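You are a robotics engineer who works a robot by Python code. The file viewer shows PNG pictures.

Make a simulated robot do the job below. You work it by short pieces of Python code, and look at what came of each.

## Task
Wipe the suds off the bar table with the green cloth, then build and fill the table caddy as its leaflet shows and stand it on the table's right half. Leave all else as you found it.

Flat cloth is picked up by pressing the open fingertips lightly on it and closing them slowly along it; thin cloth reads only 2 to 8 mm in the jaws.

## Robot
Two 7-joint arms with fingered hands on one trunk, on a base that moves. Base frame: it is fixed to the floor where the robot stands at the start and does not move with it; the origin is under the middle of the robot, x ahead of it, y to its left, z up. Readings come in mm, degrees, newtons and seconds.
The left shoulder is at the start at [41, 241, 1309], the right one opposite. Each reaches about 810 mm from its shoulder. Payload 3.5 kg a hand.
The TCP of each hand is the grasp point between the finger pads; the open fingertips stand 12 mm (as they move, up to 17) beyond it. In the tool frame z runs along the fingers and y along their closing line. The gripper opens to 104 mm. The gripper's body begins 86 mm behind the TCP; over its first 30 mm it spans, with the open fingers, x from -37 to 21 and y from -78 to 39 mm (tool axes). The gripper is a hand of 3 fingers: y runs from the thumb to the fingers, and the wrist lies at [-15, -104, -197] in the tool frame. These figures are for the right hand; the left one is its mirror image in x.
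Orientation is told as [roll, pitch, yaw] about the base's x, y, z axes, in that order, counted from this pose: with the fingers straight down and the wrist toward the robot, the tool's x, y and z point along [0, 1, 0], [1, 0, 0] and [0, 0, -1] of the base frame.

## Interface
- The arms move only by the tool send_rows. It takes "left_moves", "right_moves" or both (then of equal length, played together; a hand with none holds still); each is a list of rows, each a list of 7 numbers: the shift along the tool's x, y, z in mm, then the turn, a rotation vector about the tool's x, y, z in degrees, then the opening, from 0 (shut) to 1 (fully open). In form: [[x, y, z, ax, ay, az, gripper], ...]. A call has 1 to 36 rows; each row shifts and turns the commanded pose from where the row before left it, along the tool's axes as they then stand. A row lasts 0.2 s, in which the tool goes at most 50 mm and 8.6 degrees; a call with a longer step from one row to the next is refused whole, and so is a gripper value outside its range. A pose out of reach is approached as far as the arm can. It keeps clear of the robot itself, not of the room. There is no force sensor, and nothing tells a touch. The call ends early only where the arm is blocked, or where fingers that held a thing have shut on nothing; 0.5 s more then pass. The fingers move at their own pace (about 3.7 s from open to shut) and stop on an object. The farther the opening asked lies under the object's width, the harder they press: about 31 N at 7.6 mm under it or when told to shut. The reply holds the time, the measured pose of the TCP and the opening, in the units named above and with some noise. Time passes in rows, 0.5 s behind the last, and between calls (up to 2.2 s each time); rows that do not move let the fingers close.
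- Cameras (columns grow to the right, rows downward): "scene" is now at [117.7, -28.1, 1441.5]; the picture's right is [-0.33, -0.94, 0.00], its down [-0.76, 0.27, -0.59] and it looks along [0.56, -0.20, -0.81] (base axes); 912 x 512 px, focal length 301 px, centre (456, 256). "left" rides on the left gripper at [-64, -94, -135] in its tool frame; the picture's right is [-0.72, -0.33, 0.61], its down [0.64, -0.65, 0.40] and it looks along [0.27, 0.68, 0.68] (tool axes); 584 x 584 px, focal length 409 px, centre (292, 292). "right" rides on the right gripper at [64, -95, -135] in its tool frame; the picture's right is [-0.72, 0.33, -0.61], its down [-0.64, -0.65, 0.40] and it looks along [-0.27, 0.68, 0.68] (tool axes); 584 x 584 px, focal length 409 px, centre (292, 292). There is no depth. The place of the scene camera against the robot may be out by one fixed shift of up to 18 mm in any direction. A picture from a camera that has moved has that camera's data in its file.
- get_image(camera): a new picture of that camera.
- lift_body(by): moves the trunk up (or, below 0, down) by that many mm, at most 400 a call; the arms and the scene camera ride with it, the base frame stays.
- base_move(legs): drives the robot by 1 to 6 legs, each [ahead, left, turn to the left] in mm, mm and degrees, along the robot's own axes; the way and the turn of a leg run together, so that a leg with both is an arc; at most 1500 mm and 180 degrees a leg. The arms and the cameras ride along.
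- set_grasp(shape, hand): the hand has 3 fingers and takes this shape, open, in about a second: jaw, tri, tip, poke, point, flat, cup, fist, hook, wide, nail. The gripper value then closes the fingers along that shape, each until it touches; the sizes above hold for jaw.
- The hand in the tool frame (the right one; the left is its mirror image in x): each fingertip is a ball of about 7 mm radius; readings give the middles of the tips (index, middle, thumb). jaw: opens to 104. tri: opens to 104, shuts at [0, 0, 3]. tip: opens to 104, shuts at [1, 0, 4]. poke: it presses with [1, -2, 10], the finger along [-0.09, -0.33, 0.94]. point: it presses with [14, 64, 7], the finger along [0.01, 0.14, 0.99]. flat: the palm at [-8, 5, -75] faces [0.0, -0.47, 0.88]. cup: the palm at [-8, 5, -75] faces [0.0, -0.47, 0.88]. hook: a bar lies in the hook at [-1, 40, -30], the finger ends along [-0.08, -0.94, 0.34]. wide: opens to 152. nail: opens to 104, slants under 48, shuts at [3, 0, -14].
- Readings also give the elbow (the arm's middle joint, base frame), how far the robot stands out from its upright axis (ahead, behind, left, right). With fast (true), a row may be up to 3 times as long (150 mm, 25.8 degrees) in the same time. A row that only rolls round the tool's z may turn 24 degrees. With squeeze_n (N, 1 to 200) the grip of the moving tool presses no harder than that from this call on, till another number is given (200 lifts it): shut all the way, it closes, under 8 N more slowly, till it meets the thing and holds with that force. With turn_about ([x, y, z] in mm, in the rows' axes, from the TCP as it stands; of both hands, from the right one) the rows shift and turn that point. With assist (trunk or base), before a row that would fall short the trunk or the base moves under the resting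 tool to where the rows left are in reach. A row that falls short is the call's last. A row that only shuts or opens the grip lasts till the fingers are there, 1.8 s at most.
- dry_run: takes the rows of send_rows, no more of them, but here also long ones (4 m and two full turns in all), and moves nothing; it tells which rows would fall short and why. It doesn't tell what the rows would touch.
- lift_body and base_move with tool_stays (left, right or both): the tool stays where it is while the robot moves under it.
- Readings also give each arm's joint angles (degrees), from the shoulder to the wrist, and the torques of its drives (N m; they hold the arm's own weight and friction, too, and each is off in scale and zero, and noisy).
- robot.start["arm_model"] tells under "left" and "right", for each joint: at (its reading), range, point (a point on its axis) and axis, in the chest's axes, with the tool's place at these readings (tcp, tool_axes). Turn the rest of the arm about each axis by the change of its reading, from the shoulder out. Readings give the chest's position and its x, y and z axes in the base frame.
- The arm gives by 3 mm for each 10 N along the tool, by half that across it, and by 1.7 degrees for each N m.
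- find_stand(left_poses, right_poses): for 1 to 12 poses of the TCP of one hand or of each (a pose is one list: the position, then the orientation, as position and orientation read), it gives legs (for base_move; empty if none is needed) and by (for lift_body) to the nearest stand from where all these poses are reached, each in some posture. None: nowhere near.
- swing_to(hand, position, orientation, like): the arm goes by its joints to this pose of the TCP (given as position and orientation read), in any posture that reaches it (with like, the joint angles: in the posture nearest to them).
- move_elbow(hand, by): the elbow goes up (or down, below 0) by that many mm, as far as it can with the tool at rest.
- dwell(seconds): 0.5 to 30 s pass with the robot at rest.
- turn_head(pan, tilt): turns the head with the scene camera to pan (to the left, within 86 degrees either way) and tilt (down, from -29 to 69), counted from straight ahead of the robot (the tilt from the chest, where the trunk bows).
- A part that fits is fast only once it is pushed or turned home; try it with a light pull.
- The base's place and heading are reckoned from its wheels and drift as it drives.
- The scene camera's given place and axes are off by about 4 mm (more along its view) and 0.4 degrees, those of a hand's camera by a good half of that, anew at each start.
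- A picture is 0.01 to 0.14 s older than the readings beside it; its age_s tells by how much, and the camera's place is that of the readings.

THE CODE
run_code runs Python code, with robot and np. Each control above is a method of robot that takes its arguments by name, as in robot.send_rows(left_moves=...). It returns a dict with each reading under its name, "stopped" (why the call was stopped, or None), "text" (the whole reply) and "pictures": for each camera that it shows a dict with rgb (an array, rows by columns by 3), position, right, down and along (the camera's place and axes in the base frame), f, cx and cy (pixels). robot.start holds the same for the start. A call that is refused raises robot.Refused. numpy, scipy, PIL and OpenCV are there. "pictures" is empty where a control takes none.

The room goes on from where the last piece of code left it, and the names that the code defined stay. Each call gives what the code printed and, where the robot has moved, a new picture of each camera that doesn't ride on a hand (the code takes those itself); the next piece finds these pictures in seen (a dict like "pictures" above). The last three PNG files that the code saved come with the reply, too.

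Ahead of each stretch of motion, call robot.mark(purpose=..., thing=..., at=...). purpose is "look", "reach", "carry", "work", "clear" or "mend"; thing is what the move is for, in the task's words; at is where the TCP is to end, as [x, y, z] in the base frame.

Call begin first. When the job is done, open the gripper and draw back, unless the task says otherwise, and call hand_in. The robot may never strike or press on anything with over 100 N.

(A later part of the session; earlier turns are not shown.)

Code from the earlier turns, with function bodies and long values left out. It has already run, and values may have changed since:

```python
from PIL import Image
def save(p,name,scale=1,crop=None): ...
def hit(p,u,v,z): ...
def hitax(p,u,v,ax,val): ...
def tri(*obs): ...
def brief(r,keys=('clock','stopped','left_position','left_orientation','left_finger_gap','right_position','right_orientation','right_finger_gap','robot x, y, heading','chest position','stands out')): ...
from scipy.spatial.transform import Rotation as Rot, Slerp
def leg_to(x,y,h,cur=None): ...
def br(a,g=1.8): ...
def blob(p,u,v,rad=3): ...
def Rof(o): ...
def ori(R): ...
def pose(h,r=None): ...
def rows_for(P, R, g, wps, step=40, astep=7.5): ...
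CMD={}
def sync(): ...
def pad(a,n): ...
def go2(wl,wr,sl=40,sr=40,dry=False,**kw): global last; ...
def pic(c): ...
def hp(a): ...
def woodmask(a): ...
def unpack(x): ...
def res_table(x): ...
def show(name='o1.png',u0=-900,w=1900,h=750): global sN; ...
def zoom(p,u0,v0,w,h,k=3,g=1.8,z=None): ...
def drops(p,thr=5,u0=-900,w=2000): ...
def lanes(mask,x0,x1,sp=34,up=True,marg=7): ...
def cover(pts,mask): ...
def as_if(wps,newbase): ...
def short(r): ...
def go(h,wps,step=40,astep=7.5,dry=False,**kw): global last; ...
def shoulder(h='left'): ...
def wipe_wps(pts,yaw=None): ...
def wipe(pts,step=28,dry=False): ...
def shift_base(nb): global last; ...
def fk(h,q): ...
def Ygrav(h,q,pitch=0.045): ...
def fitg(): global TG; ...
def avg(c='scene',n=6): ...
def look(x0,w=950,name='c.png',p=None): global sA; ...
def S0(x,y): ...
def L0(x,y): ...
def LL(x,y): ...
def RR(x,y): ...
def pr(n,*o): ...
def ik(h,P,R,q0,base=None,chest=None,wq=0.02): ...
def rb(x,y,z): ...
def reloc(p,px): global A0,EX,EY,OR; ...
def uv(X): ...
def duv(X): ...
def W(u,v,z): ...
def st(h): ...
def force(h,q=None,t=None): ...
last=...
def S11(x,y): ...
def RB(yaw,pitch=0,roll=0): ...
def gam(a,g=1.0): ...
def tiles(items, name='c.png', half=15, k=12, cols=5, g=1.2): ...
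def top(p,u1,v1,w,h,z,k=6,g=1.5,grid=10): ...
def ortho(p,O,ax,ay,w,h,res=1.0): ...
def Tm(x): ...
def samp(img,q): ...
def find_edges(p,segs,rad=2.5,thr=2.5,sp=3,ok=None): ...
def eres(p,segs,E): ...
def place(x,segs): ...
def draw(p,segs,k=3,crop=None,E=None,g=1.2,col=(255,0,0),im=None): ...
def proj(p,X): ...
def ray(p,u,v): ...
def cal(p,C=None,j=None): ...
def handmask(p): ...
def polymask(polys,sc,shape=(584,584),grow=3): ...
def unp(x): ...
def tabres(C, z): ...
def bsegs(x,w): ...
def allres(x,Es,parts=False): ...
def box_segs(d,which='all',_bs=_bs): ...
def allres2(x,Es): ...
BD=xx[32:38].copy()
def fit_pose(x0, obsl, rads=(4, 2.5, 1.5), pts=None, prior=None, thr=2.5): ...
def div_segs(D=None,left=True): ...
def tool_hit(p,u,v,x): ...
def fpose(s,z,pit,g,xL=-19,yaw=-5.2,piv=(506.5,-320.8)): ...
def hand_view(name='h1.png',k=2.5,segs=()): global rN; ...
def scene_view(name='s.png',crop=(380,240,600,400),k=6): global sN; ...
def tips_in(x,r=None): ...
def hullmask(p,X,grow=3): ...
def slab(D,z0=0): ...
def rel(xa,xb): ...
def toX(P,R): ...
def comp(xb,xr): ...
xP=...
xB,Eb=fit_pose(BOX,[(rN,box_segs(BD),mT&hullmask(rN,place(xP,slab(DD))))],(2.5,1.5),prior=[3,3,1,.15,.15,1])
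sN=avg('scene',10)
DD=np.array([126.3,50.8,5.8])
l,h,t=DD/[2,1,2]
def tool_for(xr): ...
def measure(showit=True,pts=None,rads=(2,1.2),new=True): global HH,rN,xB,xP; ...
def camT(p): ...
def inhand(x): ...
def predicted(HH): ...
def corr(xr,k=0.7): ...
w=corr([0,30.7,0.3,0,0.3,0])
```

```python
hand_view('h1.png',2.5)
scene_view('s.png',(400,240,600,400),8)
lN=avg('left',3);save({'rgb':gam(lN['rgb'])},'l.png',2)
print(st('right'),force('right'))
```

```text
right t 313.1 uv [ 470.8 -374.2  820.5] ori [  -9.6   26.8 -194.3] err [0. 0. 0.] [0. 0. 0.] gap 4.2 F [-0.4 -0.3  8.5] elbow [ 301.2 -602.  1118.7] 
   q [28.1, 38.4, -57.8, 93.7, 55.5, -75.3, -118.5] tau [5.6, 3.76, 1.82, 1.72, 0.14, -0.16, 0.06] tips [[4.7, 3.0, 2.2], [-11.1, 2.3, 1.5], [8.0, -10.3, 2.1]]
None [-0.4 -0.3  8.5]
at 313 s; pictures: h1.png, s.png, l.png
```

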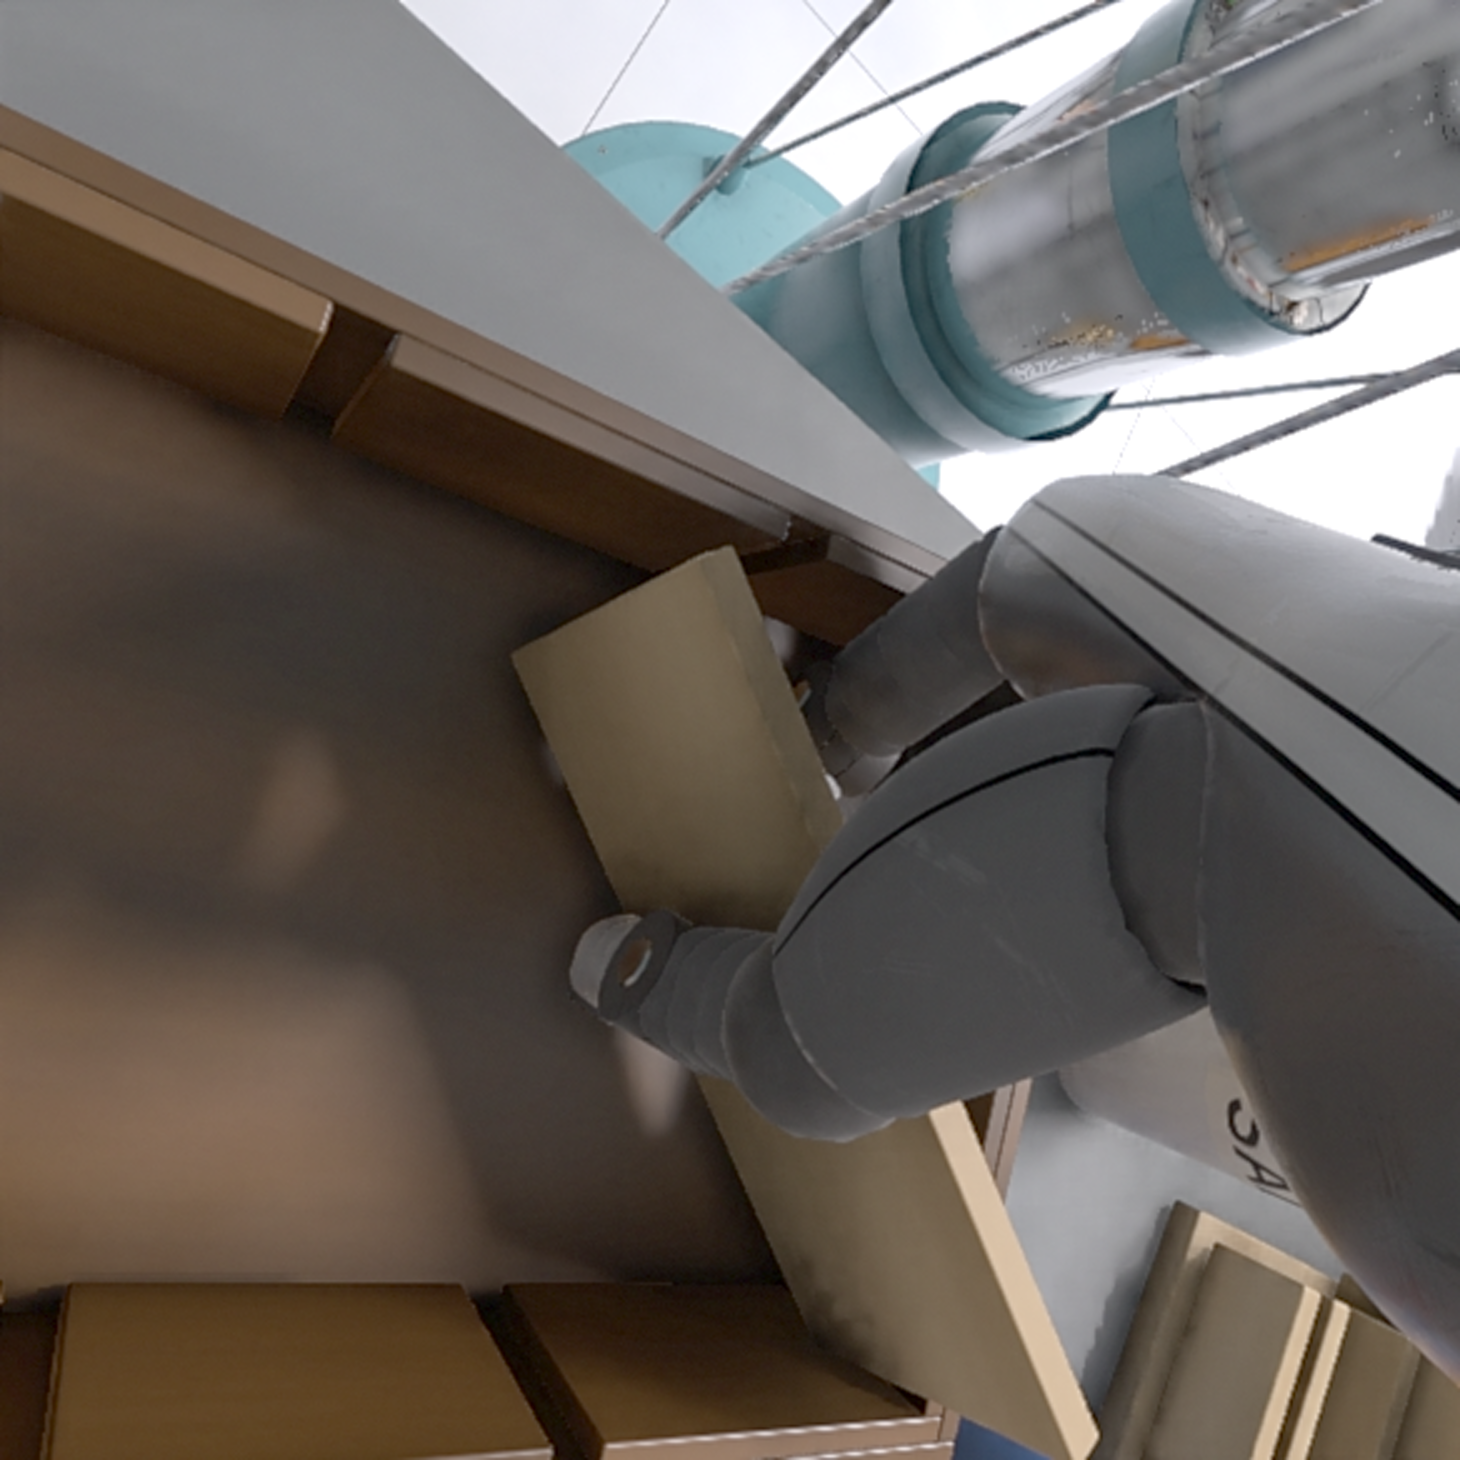

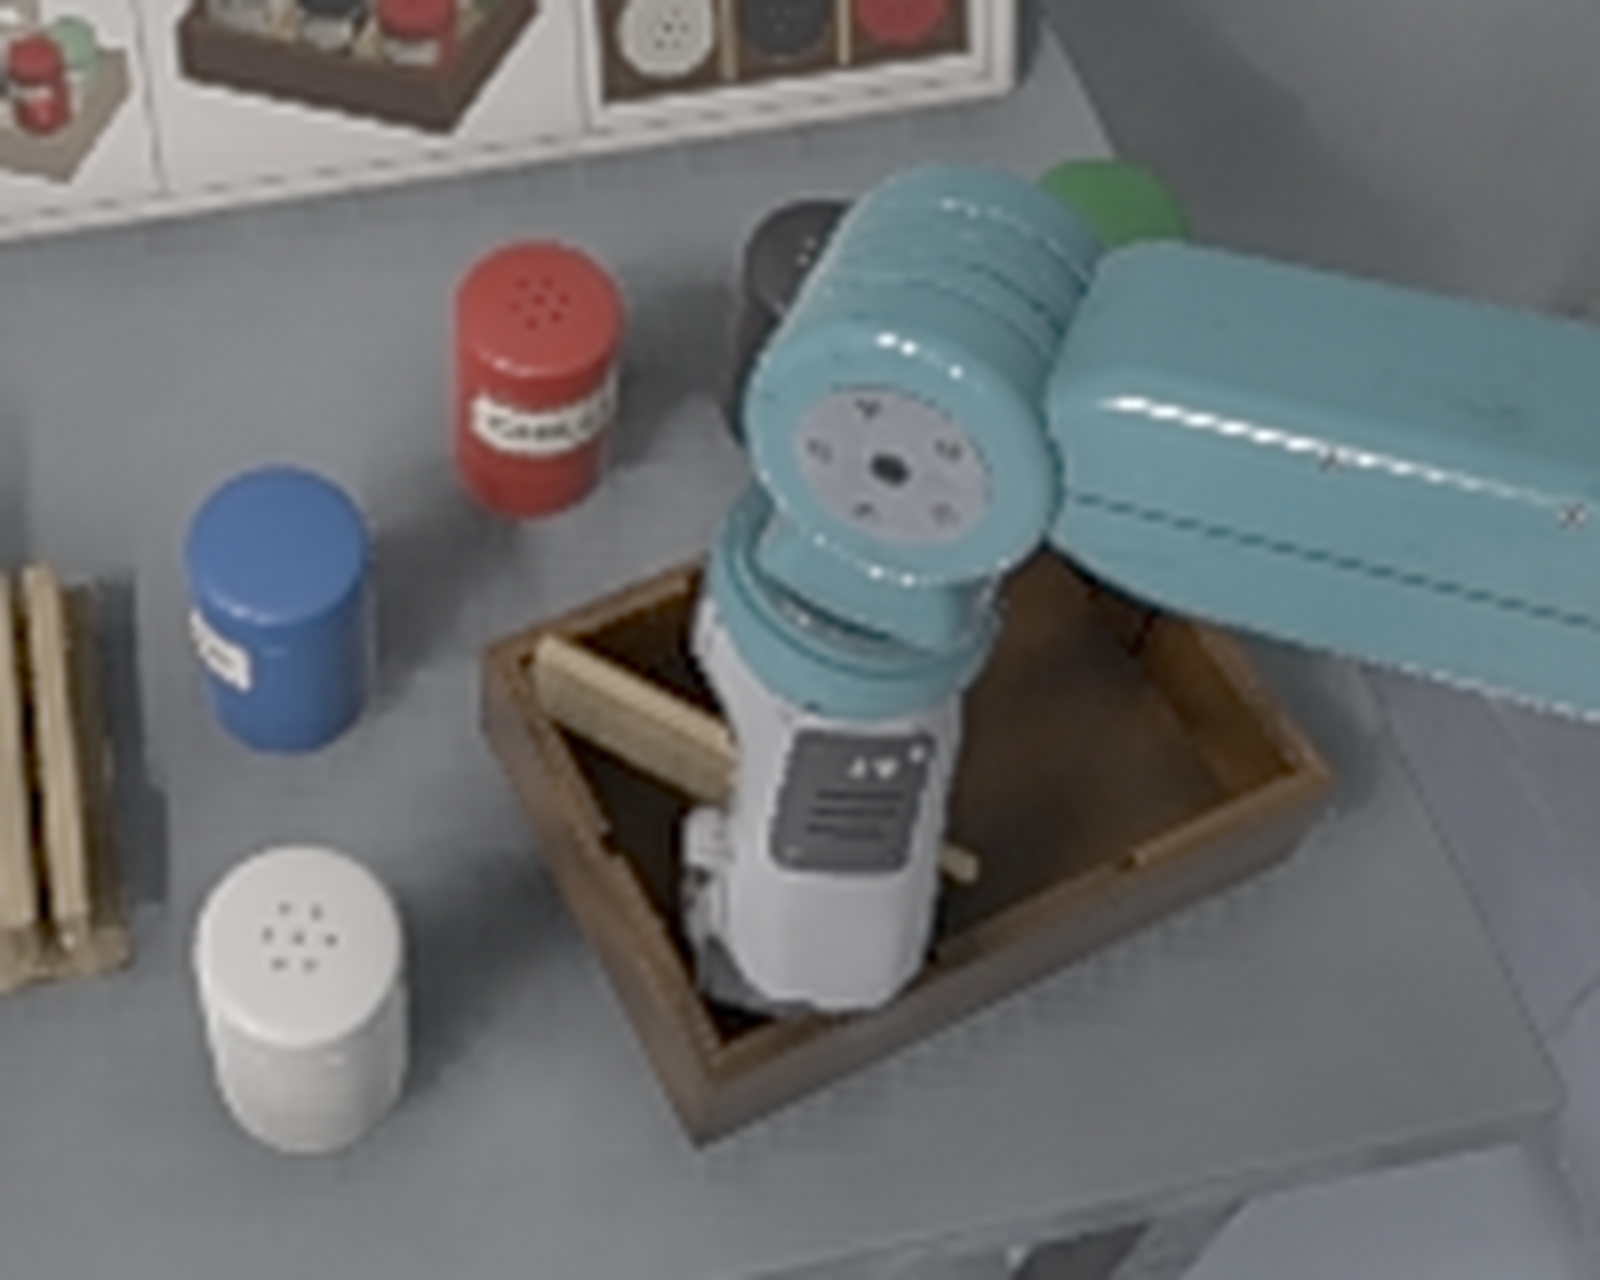

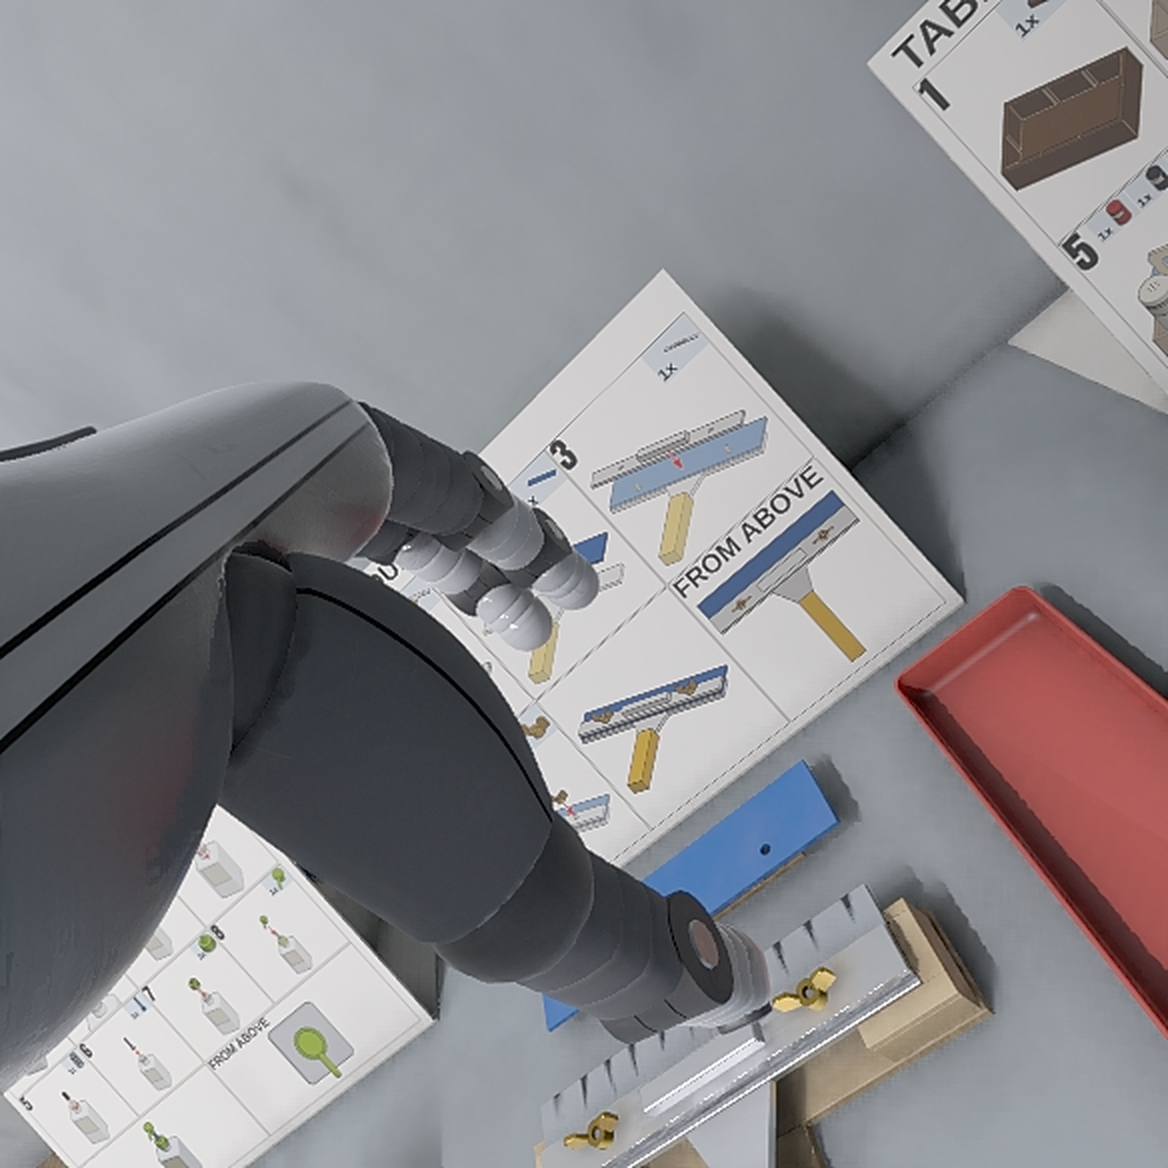

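```python
a,b,t_,g_,pt,H=BD
ptsB=[((-a,-pt-g_/2,0),(330,302)),((-a,-pt+g_/2,0),(400,338)),((-a,pt-g_/2,0),(790,516)),((-a,pt+g_/2,0),(832,537)),((a,pt-g_/2,0),(553,1447)),((a,pt+g_/2,0),(603,1443)),((a,b,0),(925,1418)),((a,-pt+g_/2,-H),(68,1283)),((a,pt-g_/2,-H),(460,1283)),((a,pt+g_/2,-H),(505,1285))]
handpoly=[[(570,960),(600,915),(780,920),(830,800),(760,620),(830,650),(1000,520),(1080,470),(1460,520),(1460,1380),(1200,1010),(860,1145),(770,1135),(600,1030)]]
mH=polymask(handpoly,2.5)
mP=polymask([[(510,655),(730,540),(1100,1440),(1075,1460),(820,1350)]],2.5)
xB,Eb=fit_pose([480,-415,849,0,0,15],[(rN,box_segs(BD),mH&mP)],(2.5,1.5),pts=[(rN,X,np.array(q)/2.5) for X,q in ptsB],prior=[30,30,5,2,2,30])
l,h,t=DD/np.array([2,1,2])
ptsP=[((-l,-t,0),(512,655)),((-l,-t,h),(707,552)),((-l,t,h),(731,545)),((l,-t,h),(1077,1466)),((l,t,h),(1097,1440))]
xP,Ep=fit_pose([480,-360,808,0,0,45],[(rN,div_segs(),mH)],(2.5,1.5),pts=[(rN,X,np.array(q)/2.5) for X,q in ptsP],prior=[30,30,10,10,10,30])
print(rel(xP,xB).round(1));tips_in(xP)
Image.fromarray(draw(cal(rN),list(place(xB,box_segs(BD)))+list(place(xP,div_segs())),2.5)).save('c.png')
Image.fromarray(draw(cal(sN),list(place(xB,box_segs(BD)))+list(place(xP,div_segs())),8,(400,240,600,400))).save('s.png')
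P,R=pose('right');Pp,Rp=Tm(xP);print('tool axes in plate frame',(Rp.T@R).round(2),Rp.T@(P-Pp))
```

```text
fit [481.92, -417.85, 852.36, -1.02, -0.81, 14.02] n [181] med 0.39 sd [0.07, 0.08, 0.09, 0.07, 0.09, 0.03]
fit [481.65, -368.82, 819.7, -11.27, -7.84, 52.69] n [88] med 0.14 sd [0.04, 0.07, 0.12, 0.08, 0.11, 0.06]
[ 11.2  48.2 -32.  -10.   -7.8  38.5]
   tips in plate frame [[-15.6, 5.0, -0.1], [-1.4, 11.5, 2.6], [-13.1, -8.2, 2.7]]
tool axes in plate frame [[-0.9 -0.4  0.2]
 [-0.4  0.9 -0.2]
 [-0.1 -0.2 -1. ]] [-10.6   4.8   3.3]
at 313 s; pictures: c.png, s.png
```

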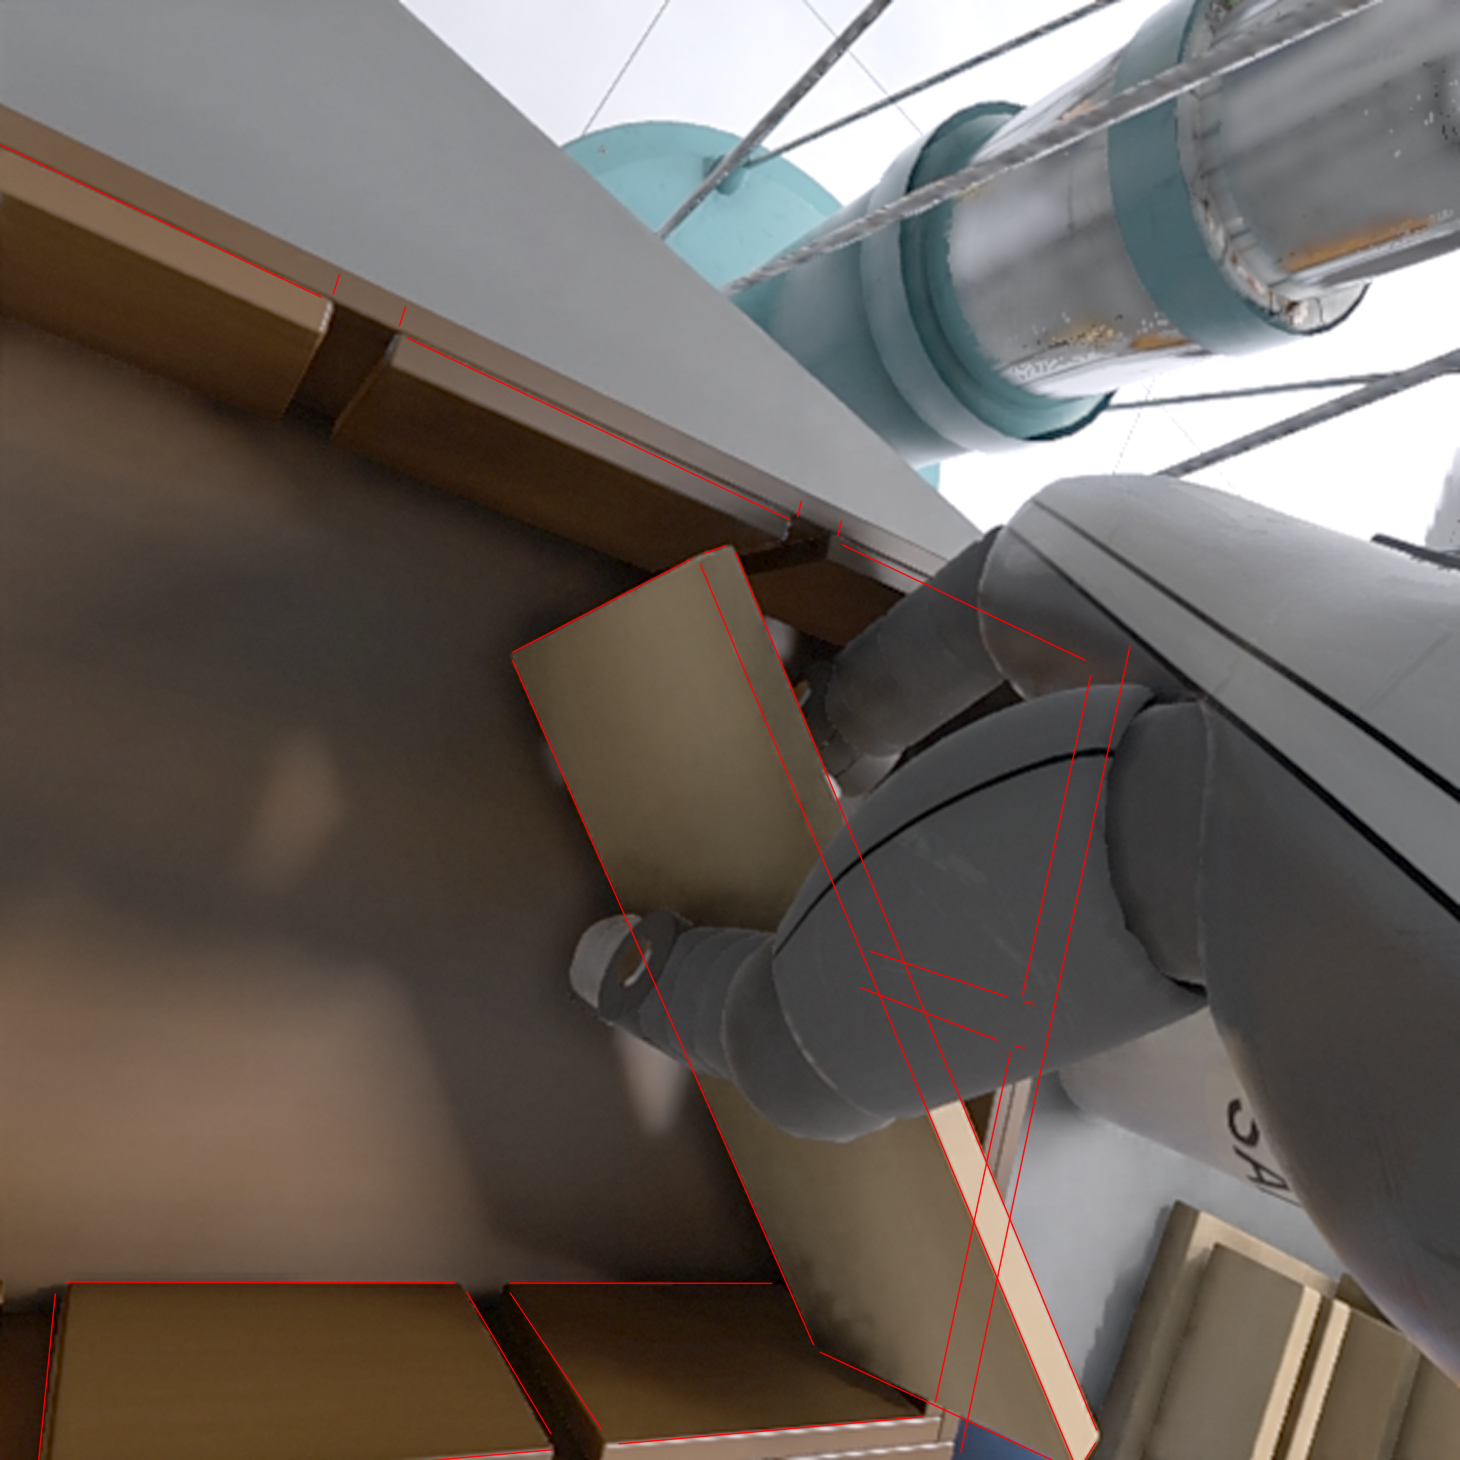

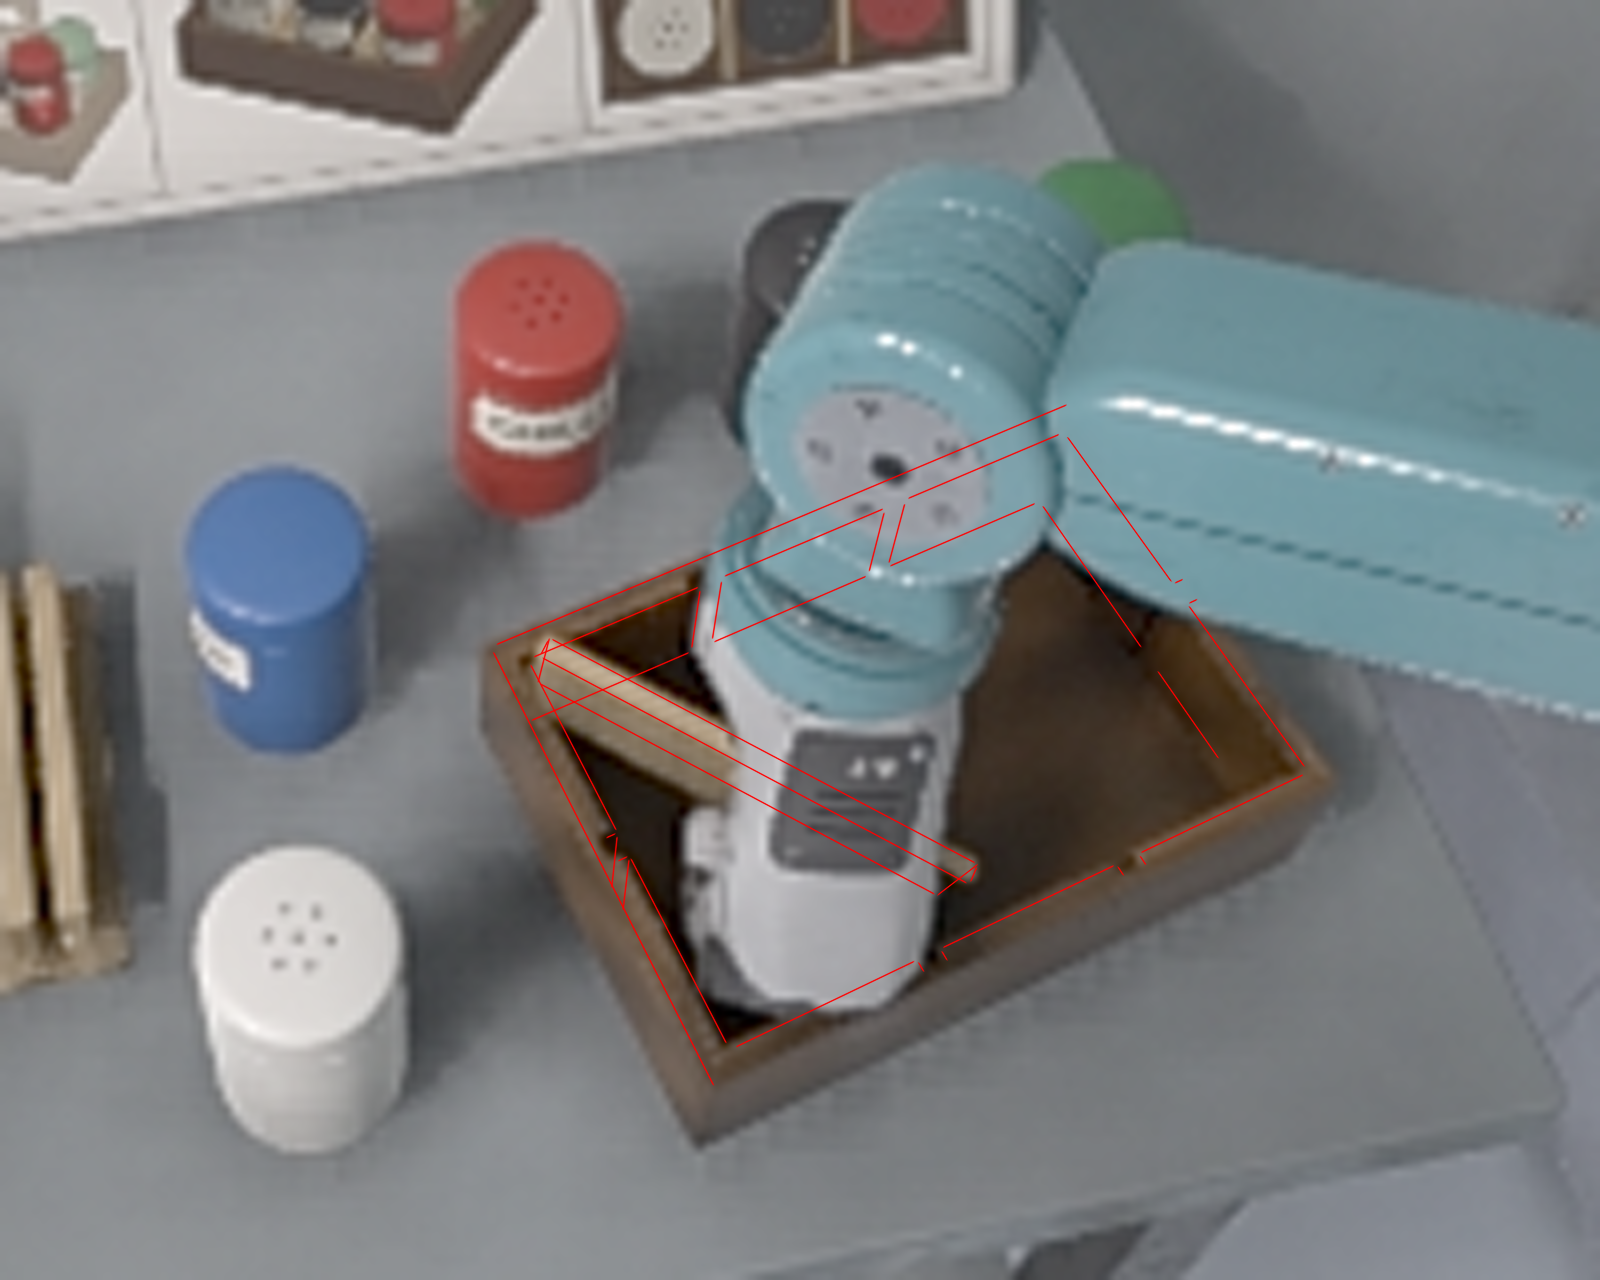

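```python
def grasp_on(x,loc):
    Pp,Rp=Tm(x);return Pp+Rp@np.array(loc,float),Rp@np.array([[-1,0,0],[0,1,0],[0,0,-1.]])
xU=np.r_[xP[:2],809,0,0,xP[5]]
Pg,Rg=grasp_on(xU,(-22,1,41));print(uv(Pg),np.abs(Rg-RB(xP[5]+90)).max())
P0,R0=CMD['right']
print(np.degrees(np.linalg.norm(Rot.from_matrix(R0.T@Rg).as_rotvec())))
wp=[(P0+[0,0,2],R0,0.15),(P0+[0,0,3],R0,0.15),(Pg,Rg,0.15,8)]
d=go('right',wp,dry=True);print(d)
```

```text
[ 467.5 -385.7  850. ] 3.885780586188048e-16
37.81820012584319
every row is in reach n=8
at 313 s; pictures: scene
```

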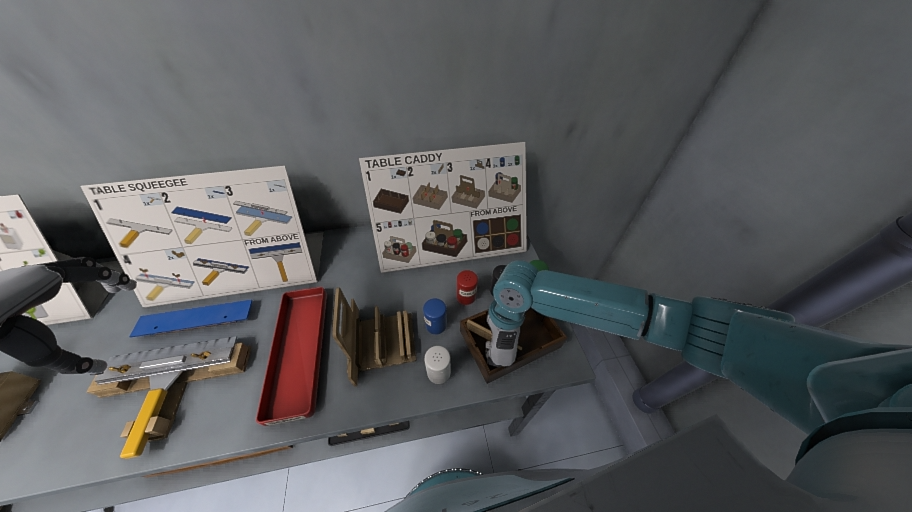

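```python
robot.mark(purpose='mend',thing='cross divider',at=Pg.tolist())
go('right',[(P0,R0,0.15),(Pg,Rg,0.15,8)])
st('right');hand_view('h1.png',2.5,list(place(xU,div_segs())));scene_view('s.png',(400,240,600,400),7)
```

```text
right t 315.8 uv [ 468.7 -384.2  848.4] ori [ -1.    0.6 143. ] err [ 1.2  1.5 -1.6] [ -39.7   13.5 -171.6] gap 13.9 F [ 0.2 -0.5  2. ] elbow [ 328.7 -575.7 1124.4] 
   q [33.5, 33.7, -48.1, 73.5, 80.7, -89.1, -111.6] tau [8.45, 3.93, 3.85, 2.85, 0.57, -0.19, 0.03] tips [[6.3, 13.9, 3.9], [-11.0, 15.3, 3.2], [1.3, -16.2, 3.0]]
at 316 s; pictures: scene, h1.png, s.png
```

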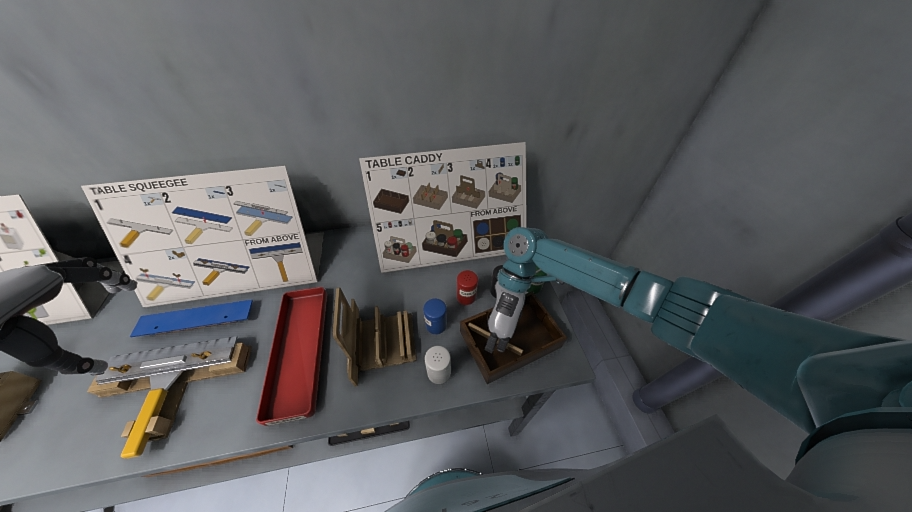

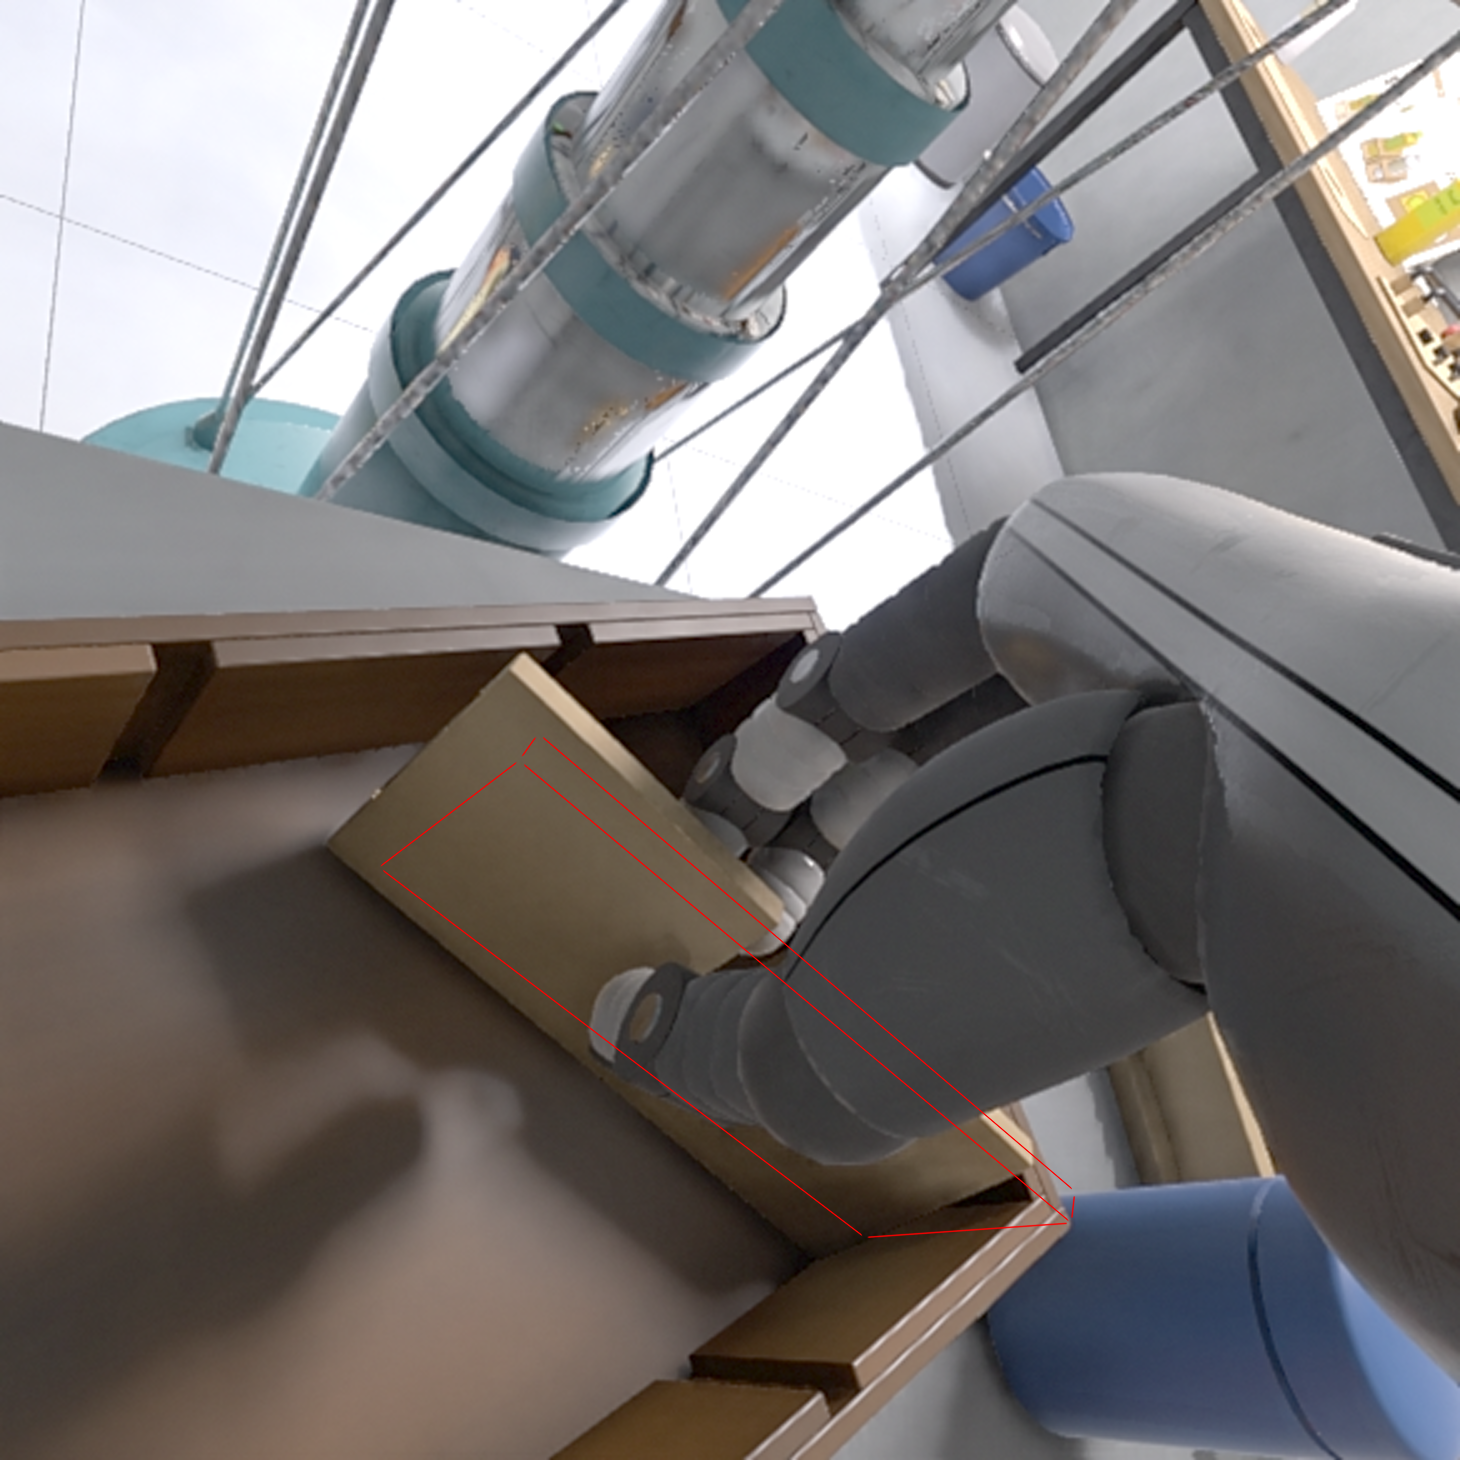

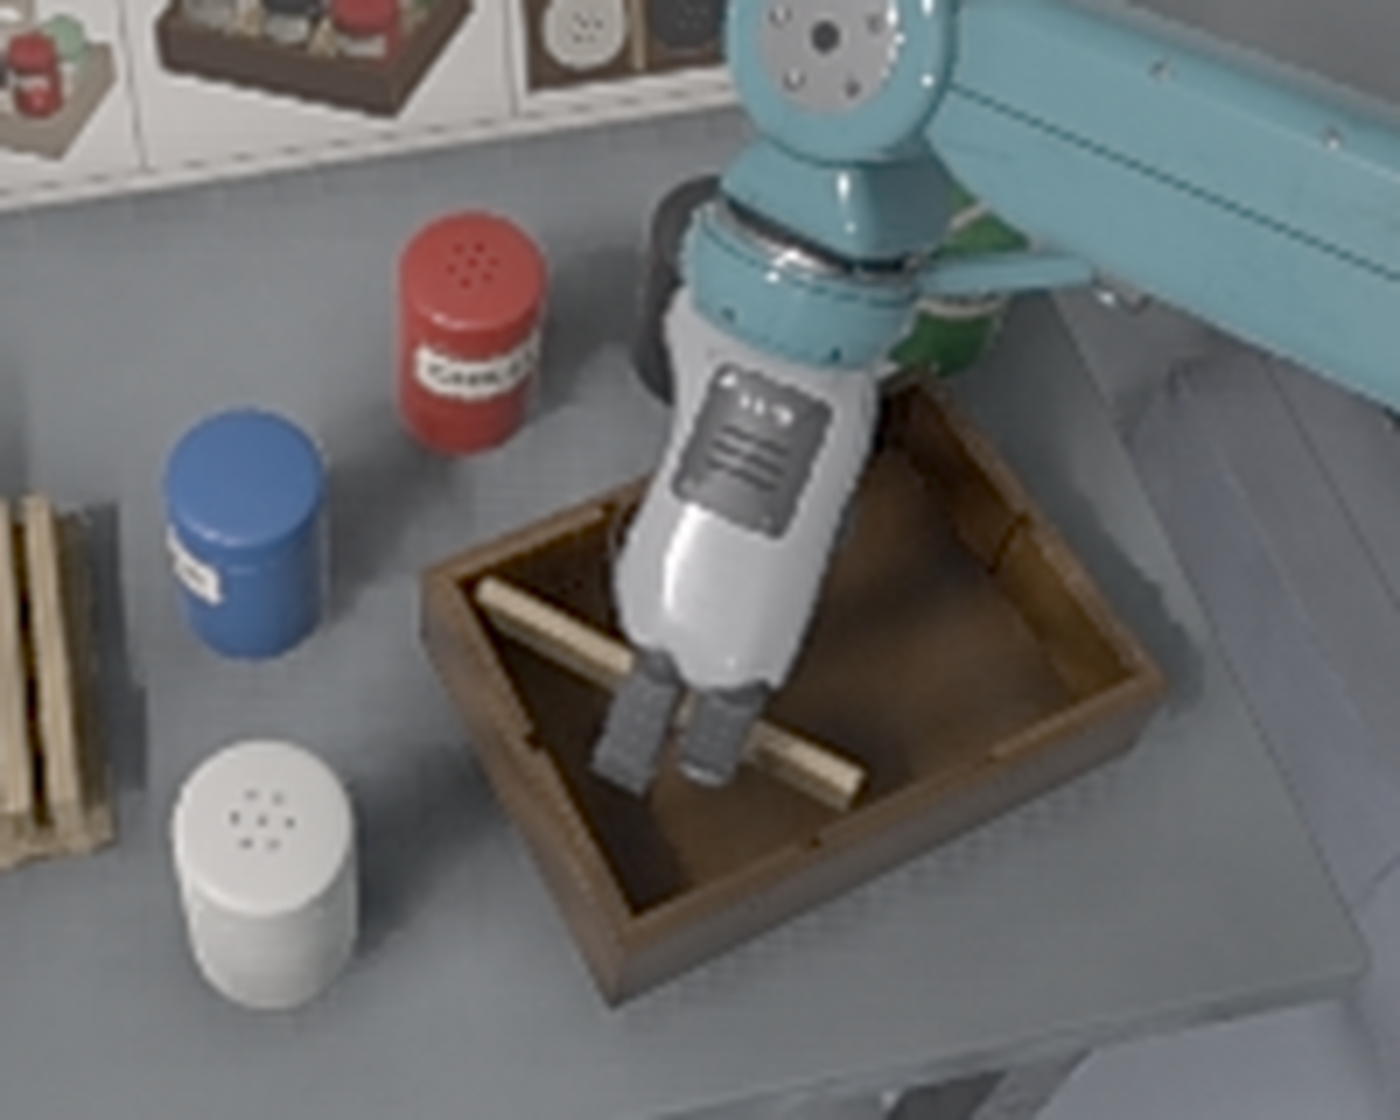

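```python
print(last['text'][:900])
ptsP=[((-l,-t,0),(328,845)),((-l,-t,h),(511,668)),((-l,t,h),(524,652)),((l,-t,h),(1025,1170))]
mH=polymask([[(585,1020),(620,965),(780,960),(740,950),(790,915),(680,800),(800,640),(1000,520),(1080,470),(1460,520),(1460,1380),(1200,1015),(860,1170),(770,1150),(600,1070)]],2.5)
xP,Ep=fit_pose(xU,[(rN,div_segs(),mH)],(2.5,1.5),pts=[(rN,X,np.array(q)/2.5) for X,q in ptsP],prior=[30,30,10,10,10,30])
m=mH&hullmask(rN,place(xP,slab(DD)))
xB,Eb=fit_pose(np.r_[xB[:2],849.5,0,0,xB[5]],[(rN,box_segs(BD),m)],(4,2.5,1.5),prior=[5,5,1,.15,.15,2],pts=[(rN,X,np.array(q)/2.5) for X,q in [((a,pt+g_/2,0),(852,1365)),((a,pt+g_/2,-H),(692,1357)),((a,b,0),(1033,1198)),((-a,-pt+g_/2,0),(217,668)),((-a,pt+g_/2,0),(594,642)),((-a,b,0),(800,631))]])
print(rel(xP,xB).round(1));tips_in(xP)
Image.fromarray(draw(cal(rN),list(place(xB,box_segs(BD)))+list(place(xP,div_segs())),2.5)).save('c.png')
```

```text
clock: 315.8
left_position: [424.5, 172.2, 1140.6]
left_orientation: [0.0, -14.9, 14.6]
left_finger_gap: 82.0
left_shape: jaw
left_fingertips: [[-5.4, 47.2, 4.3], [11.3, 47.6, 4.2], [1.5, -50.0, 3.0]]
left_joint angles: [7.2, 64.9, -2.1, 138.1, 44.1, -67.9, 37.5]
left_joint torques: [5.6, 7.23, 5.46, 1.39, -0.36, 0.68, -0.02]
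left_elbow: [20.3, 219.4, 1213.3]
right_position: [582.1, -328.8, 848.4]
right_orientation: [-1.0, 0.6, 158.0]
right_finger_gap: 13.9
right_shape: jaw
right_fingertips: [[6.3, 13.9, 3.9], [-11.0, 15.3, 3.2], [1.3, -16.2, 3.0]]
right_joint angles: [33.5, 33.7, -48.1, 73.5, 80.7, -89.1, -111.6]
right_joint torques: [8.45, 3.93, 3.85, 2.85, 0.57, -0.19, 0.03]
right_elbow: [496.5, -550.0, 1124.4]
right joints allow a turn about the tool's z of: [150.0, -130.0]
trunk travel left (down, up): [-436.0, 318.0]
robot x, y, heading: [166.2, -274.5, 24.7]
stands out: [491.0, 24
fit [481.16, -381.13, 808.63, -18.67, 0.28, 49.17] n [96] med 0.35 sd [0.06, 0.13, 0.25, 0.18, 0.16, 0.15]
fit [483.45, -416.41, 849.43, -0.12, 0.01, 14.43] n [170] med 0.12 sd [0.05, 0.05, 0.07, 0.06, 0.06, 0.03]
[  6.6  34.8 -40.7 -18.6   0.2  34.7]
   tips in plate frame [[-4.1, -11.7, 27.0], [-20.8, -16.3, 27.8], [-11.3, 8.1, 49.2]]
at 316 s; pictures: c.png
```

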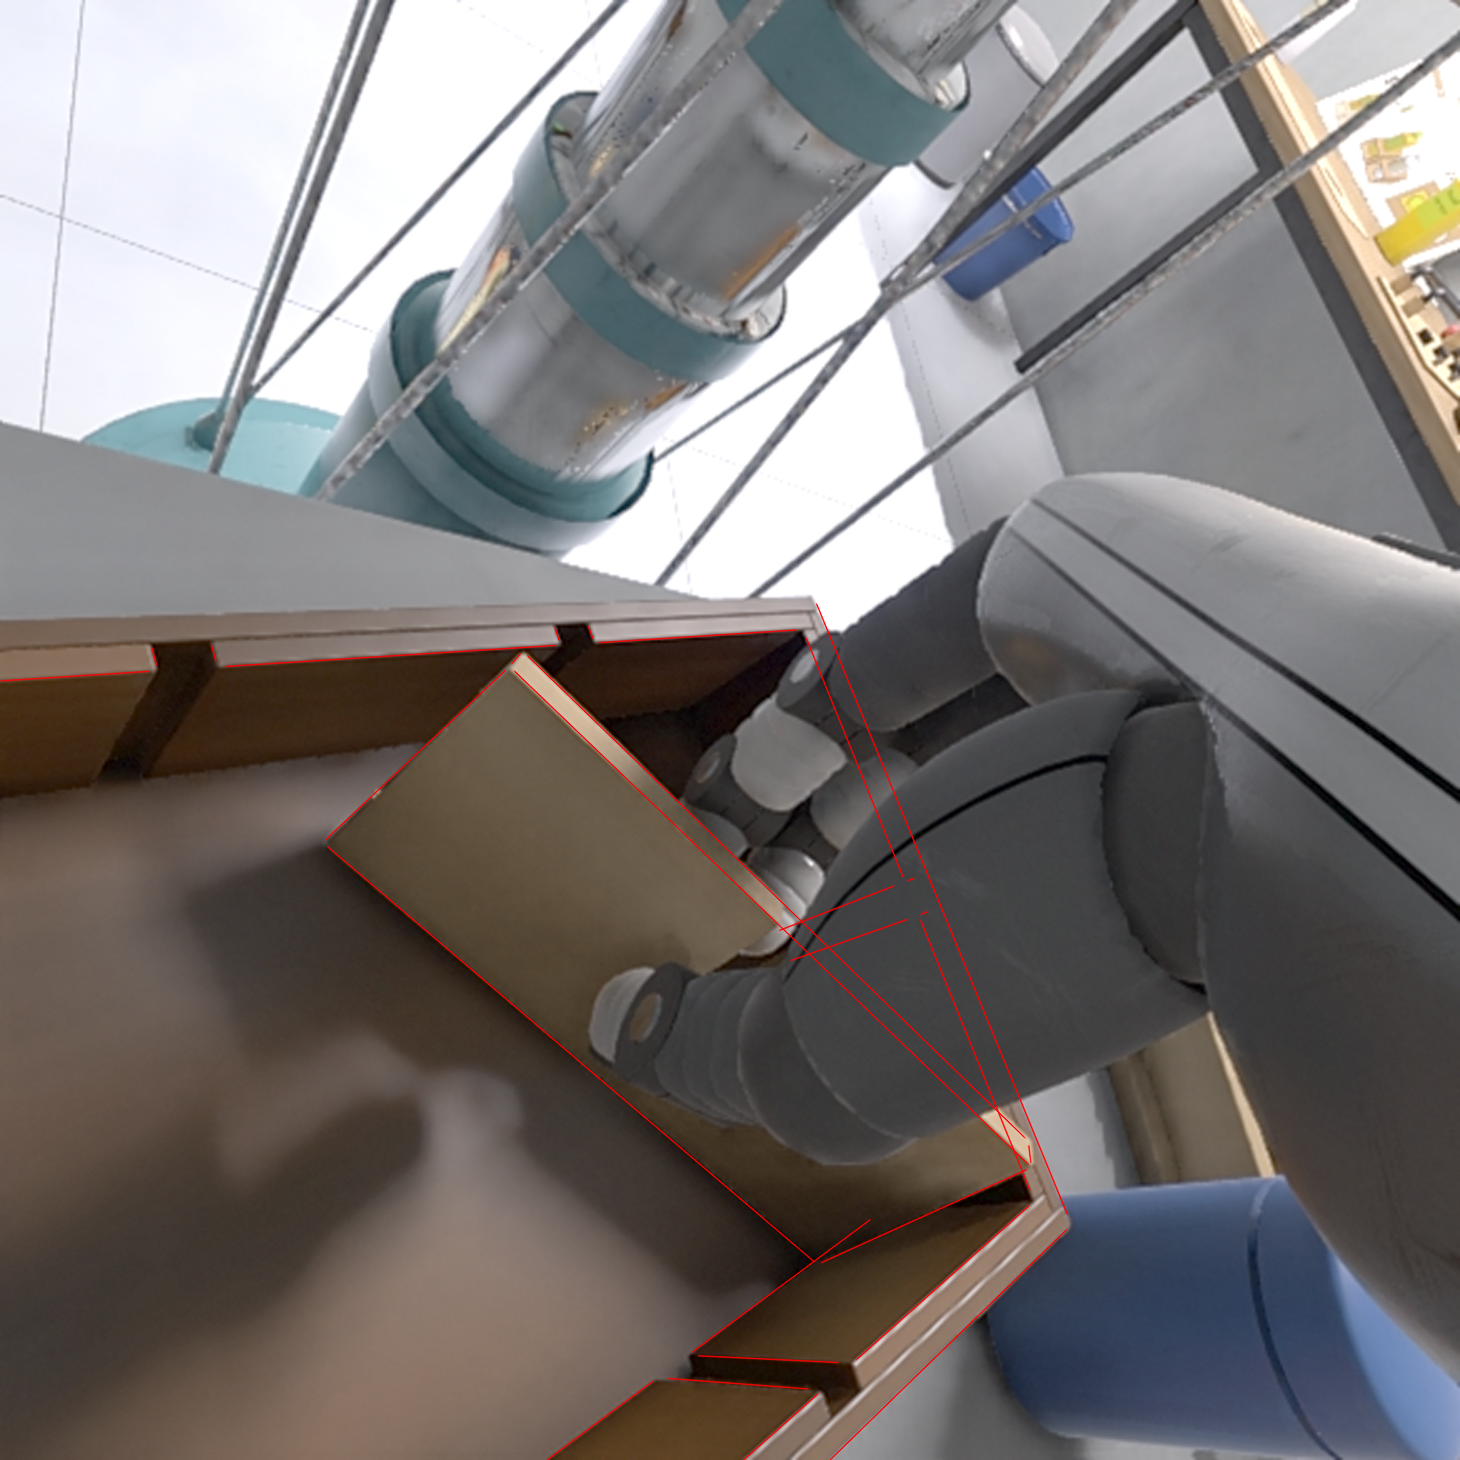

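```python
import types,dis
def gl_used(f):
    out=set()
    def rec(c):
        for i in dis.get_instructions(c):
            if i.opname=='LOAD_GLOBAL': out.add(i.argval)
        for k in c.co_consts:
            if isinstance(k,types.CodeType): rec(k)
    rec(f.__code__);return out
use={}
for n_,f_ in list(globals().items()):
    if isinstance(f_,types.FunctionType) and f_.__globals__ is globals():
        for k_ in gl_used(f_):
            v_=globals().get(k_)
            if v_ is not None and not callable(v_) and not isinstance(v_,types.ModuleType): use.setdefault(k_,[]).append(n_)
for k_,v_ in use.items(): print(k_,v_)
```

```text
EY ['uv', 'W', 'res_table', 'show', 'zoom', 'drops', 'reloc', 'duv', 'top', 'Tm', 'fpose', 'toX']
EX ['uv', 'W', 'res_table', 'show', 'zoom', 'drops', 'reloc', 'duv', 'top', 'Tm', 'fpose', 'toX']
OR ['uv', 'W', 'reloc']
EZ ['W', 'res_table', 'wipe', 'Tm', 'fpose', 'toX']
last ['leg_to', 'pose', 'go', 'st', 'go2', 'pic', 'as_if', 'shoulder', 'shift_base', 'force', 'ik', 'rb', 'tips_in']
R0 ['Rof', 'ori']
CMD ['sync', 'go', 'st', 'go2', 'wipe', 'shift_base', 'corr', 'f']
G ['go', 'go2']
robot ['go', 'go2', 'pic', 'wipe', 'shift_base', 'avg']
A0 ['st', 'reloc', 'RB']
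LOG ['pic']
CAL ['cal']
obs ['res_table', 'tabres']
sig ['res_table']
x0 ['res_table']
views ['res_table', 'tabres']
ZT ['show', 'zoom', 'drops']
sN ['show', 'scene_view']
ZW ['wipe_wps']
YAW ['wipe_wps']
AM ['fk', 'ik']
FREE ['fitg']
TG ['force']
sA ['look']
cs0 ['S0']
cl0 ['L0', 'LL']
cr0 ['RR']
REF ['reloc']
PT ['allres']
BV ['allres']
names ['allres']
V ['allres']
sigc ['allres']
TIPO ['allres2']
DD ['div_segs', 'measure']
ZB ['fpose']
rN ['hand_view', 'inhand', 'predicted', 'measure']
l ['measure']
h ['measure']
BD ['measure']
xP ['measure', 'corr']
xB ['measure', 'tool_for', 'corr']
others ['measure']
t ['measure']
HH ['measure', 'tool_for']
mT ['measure']
at 316 s; pictures: none, as the robot has not moved
```

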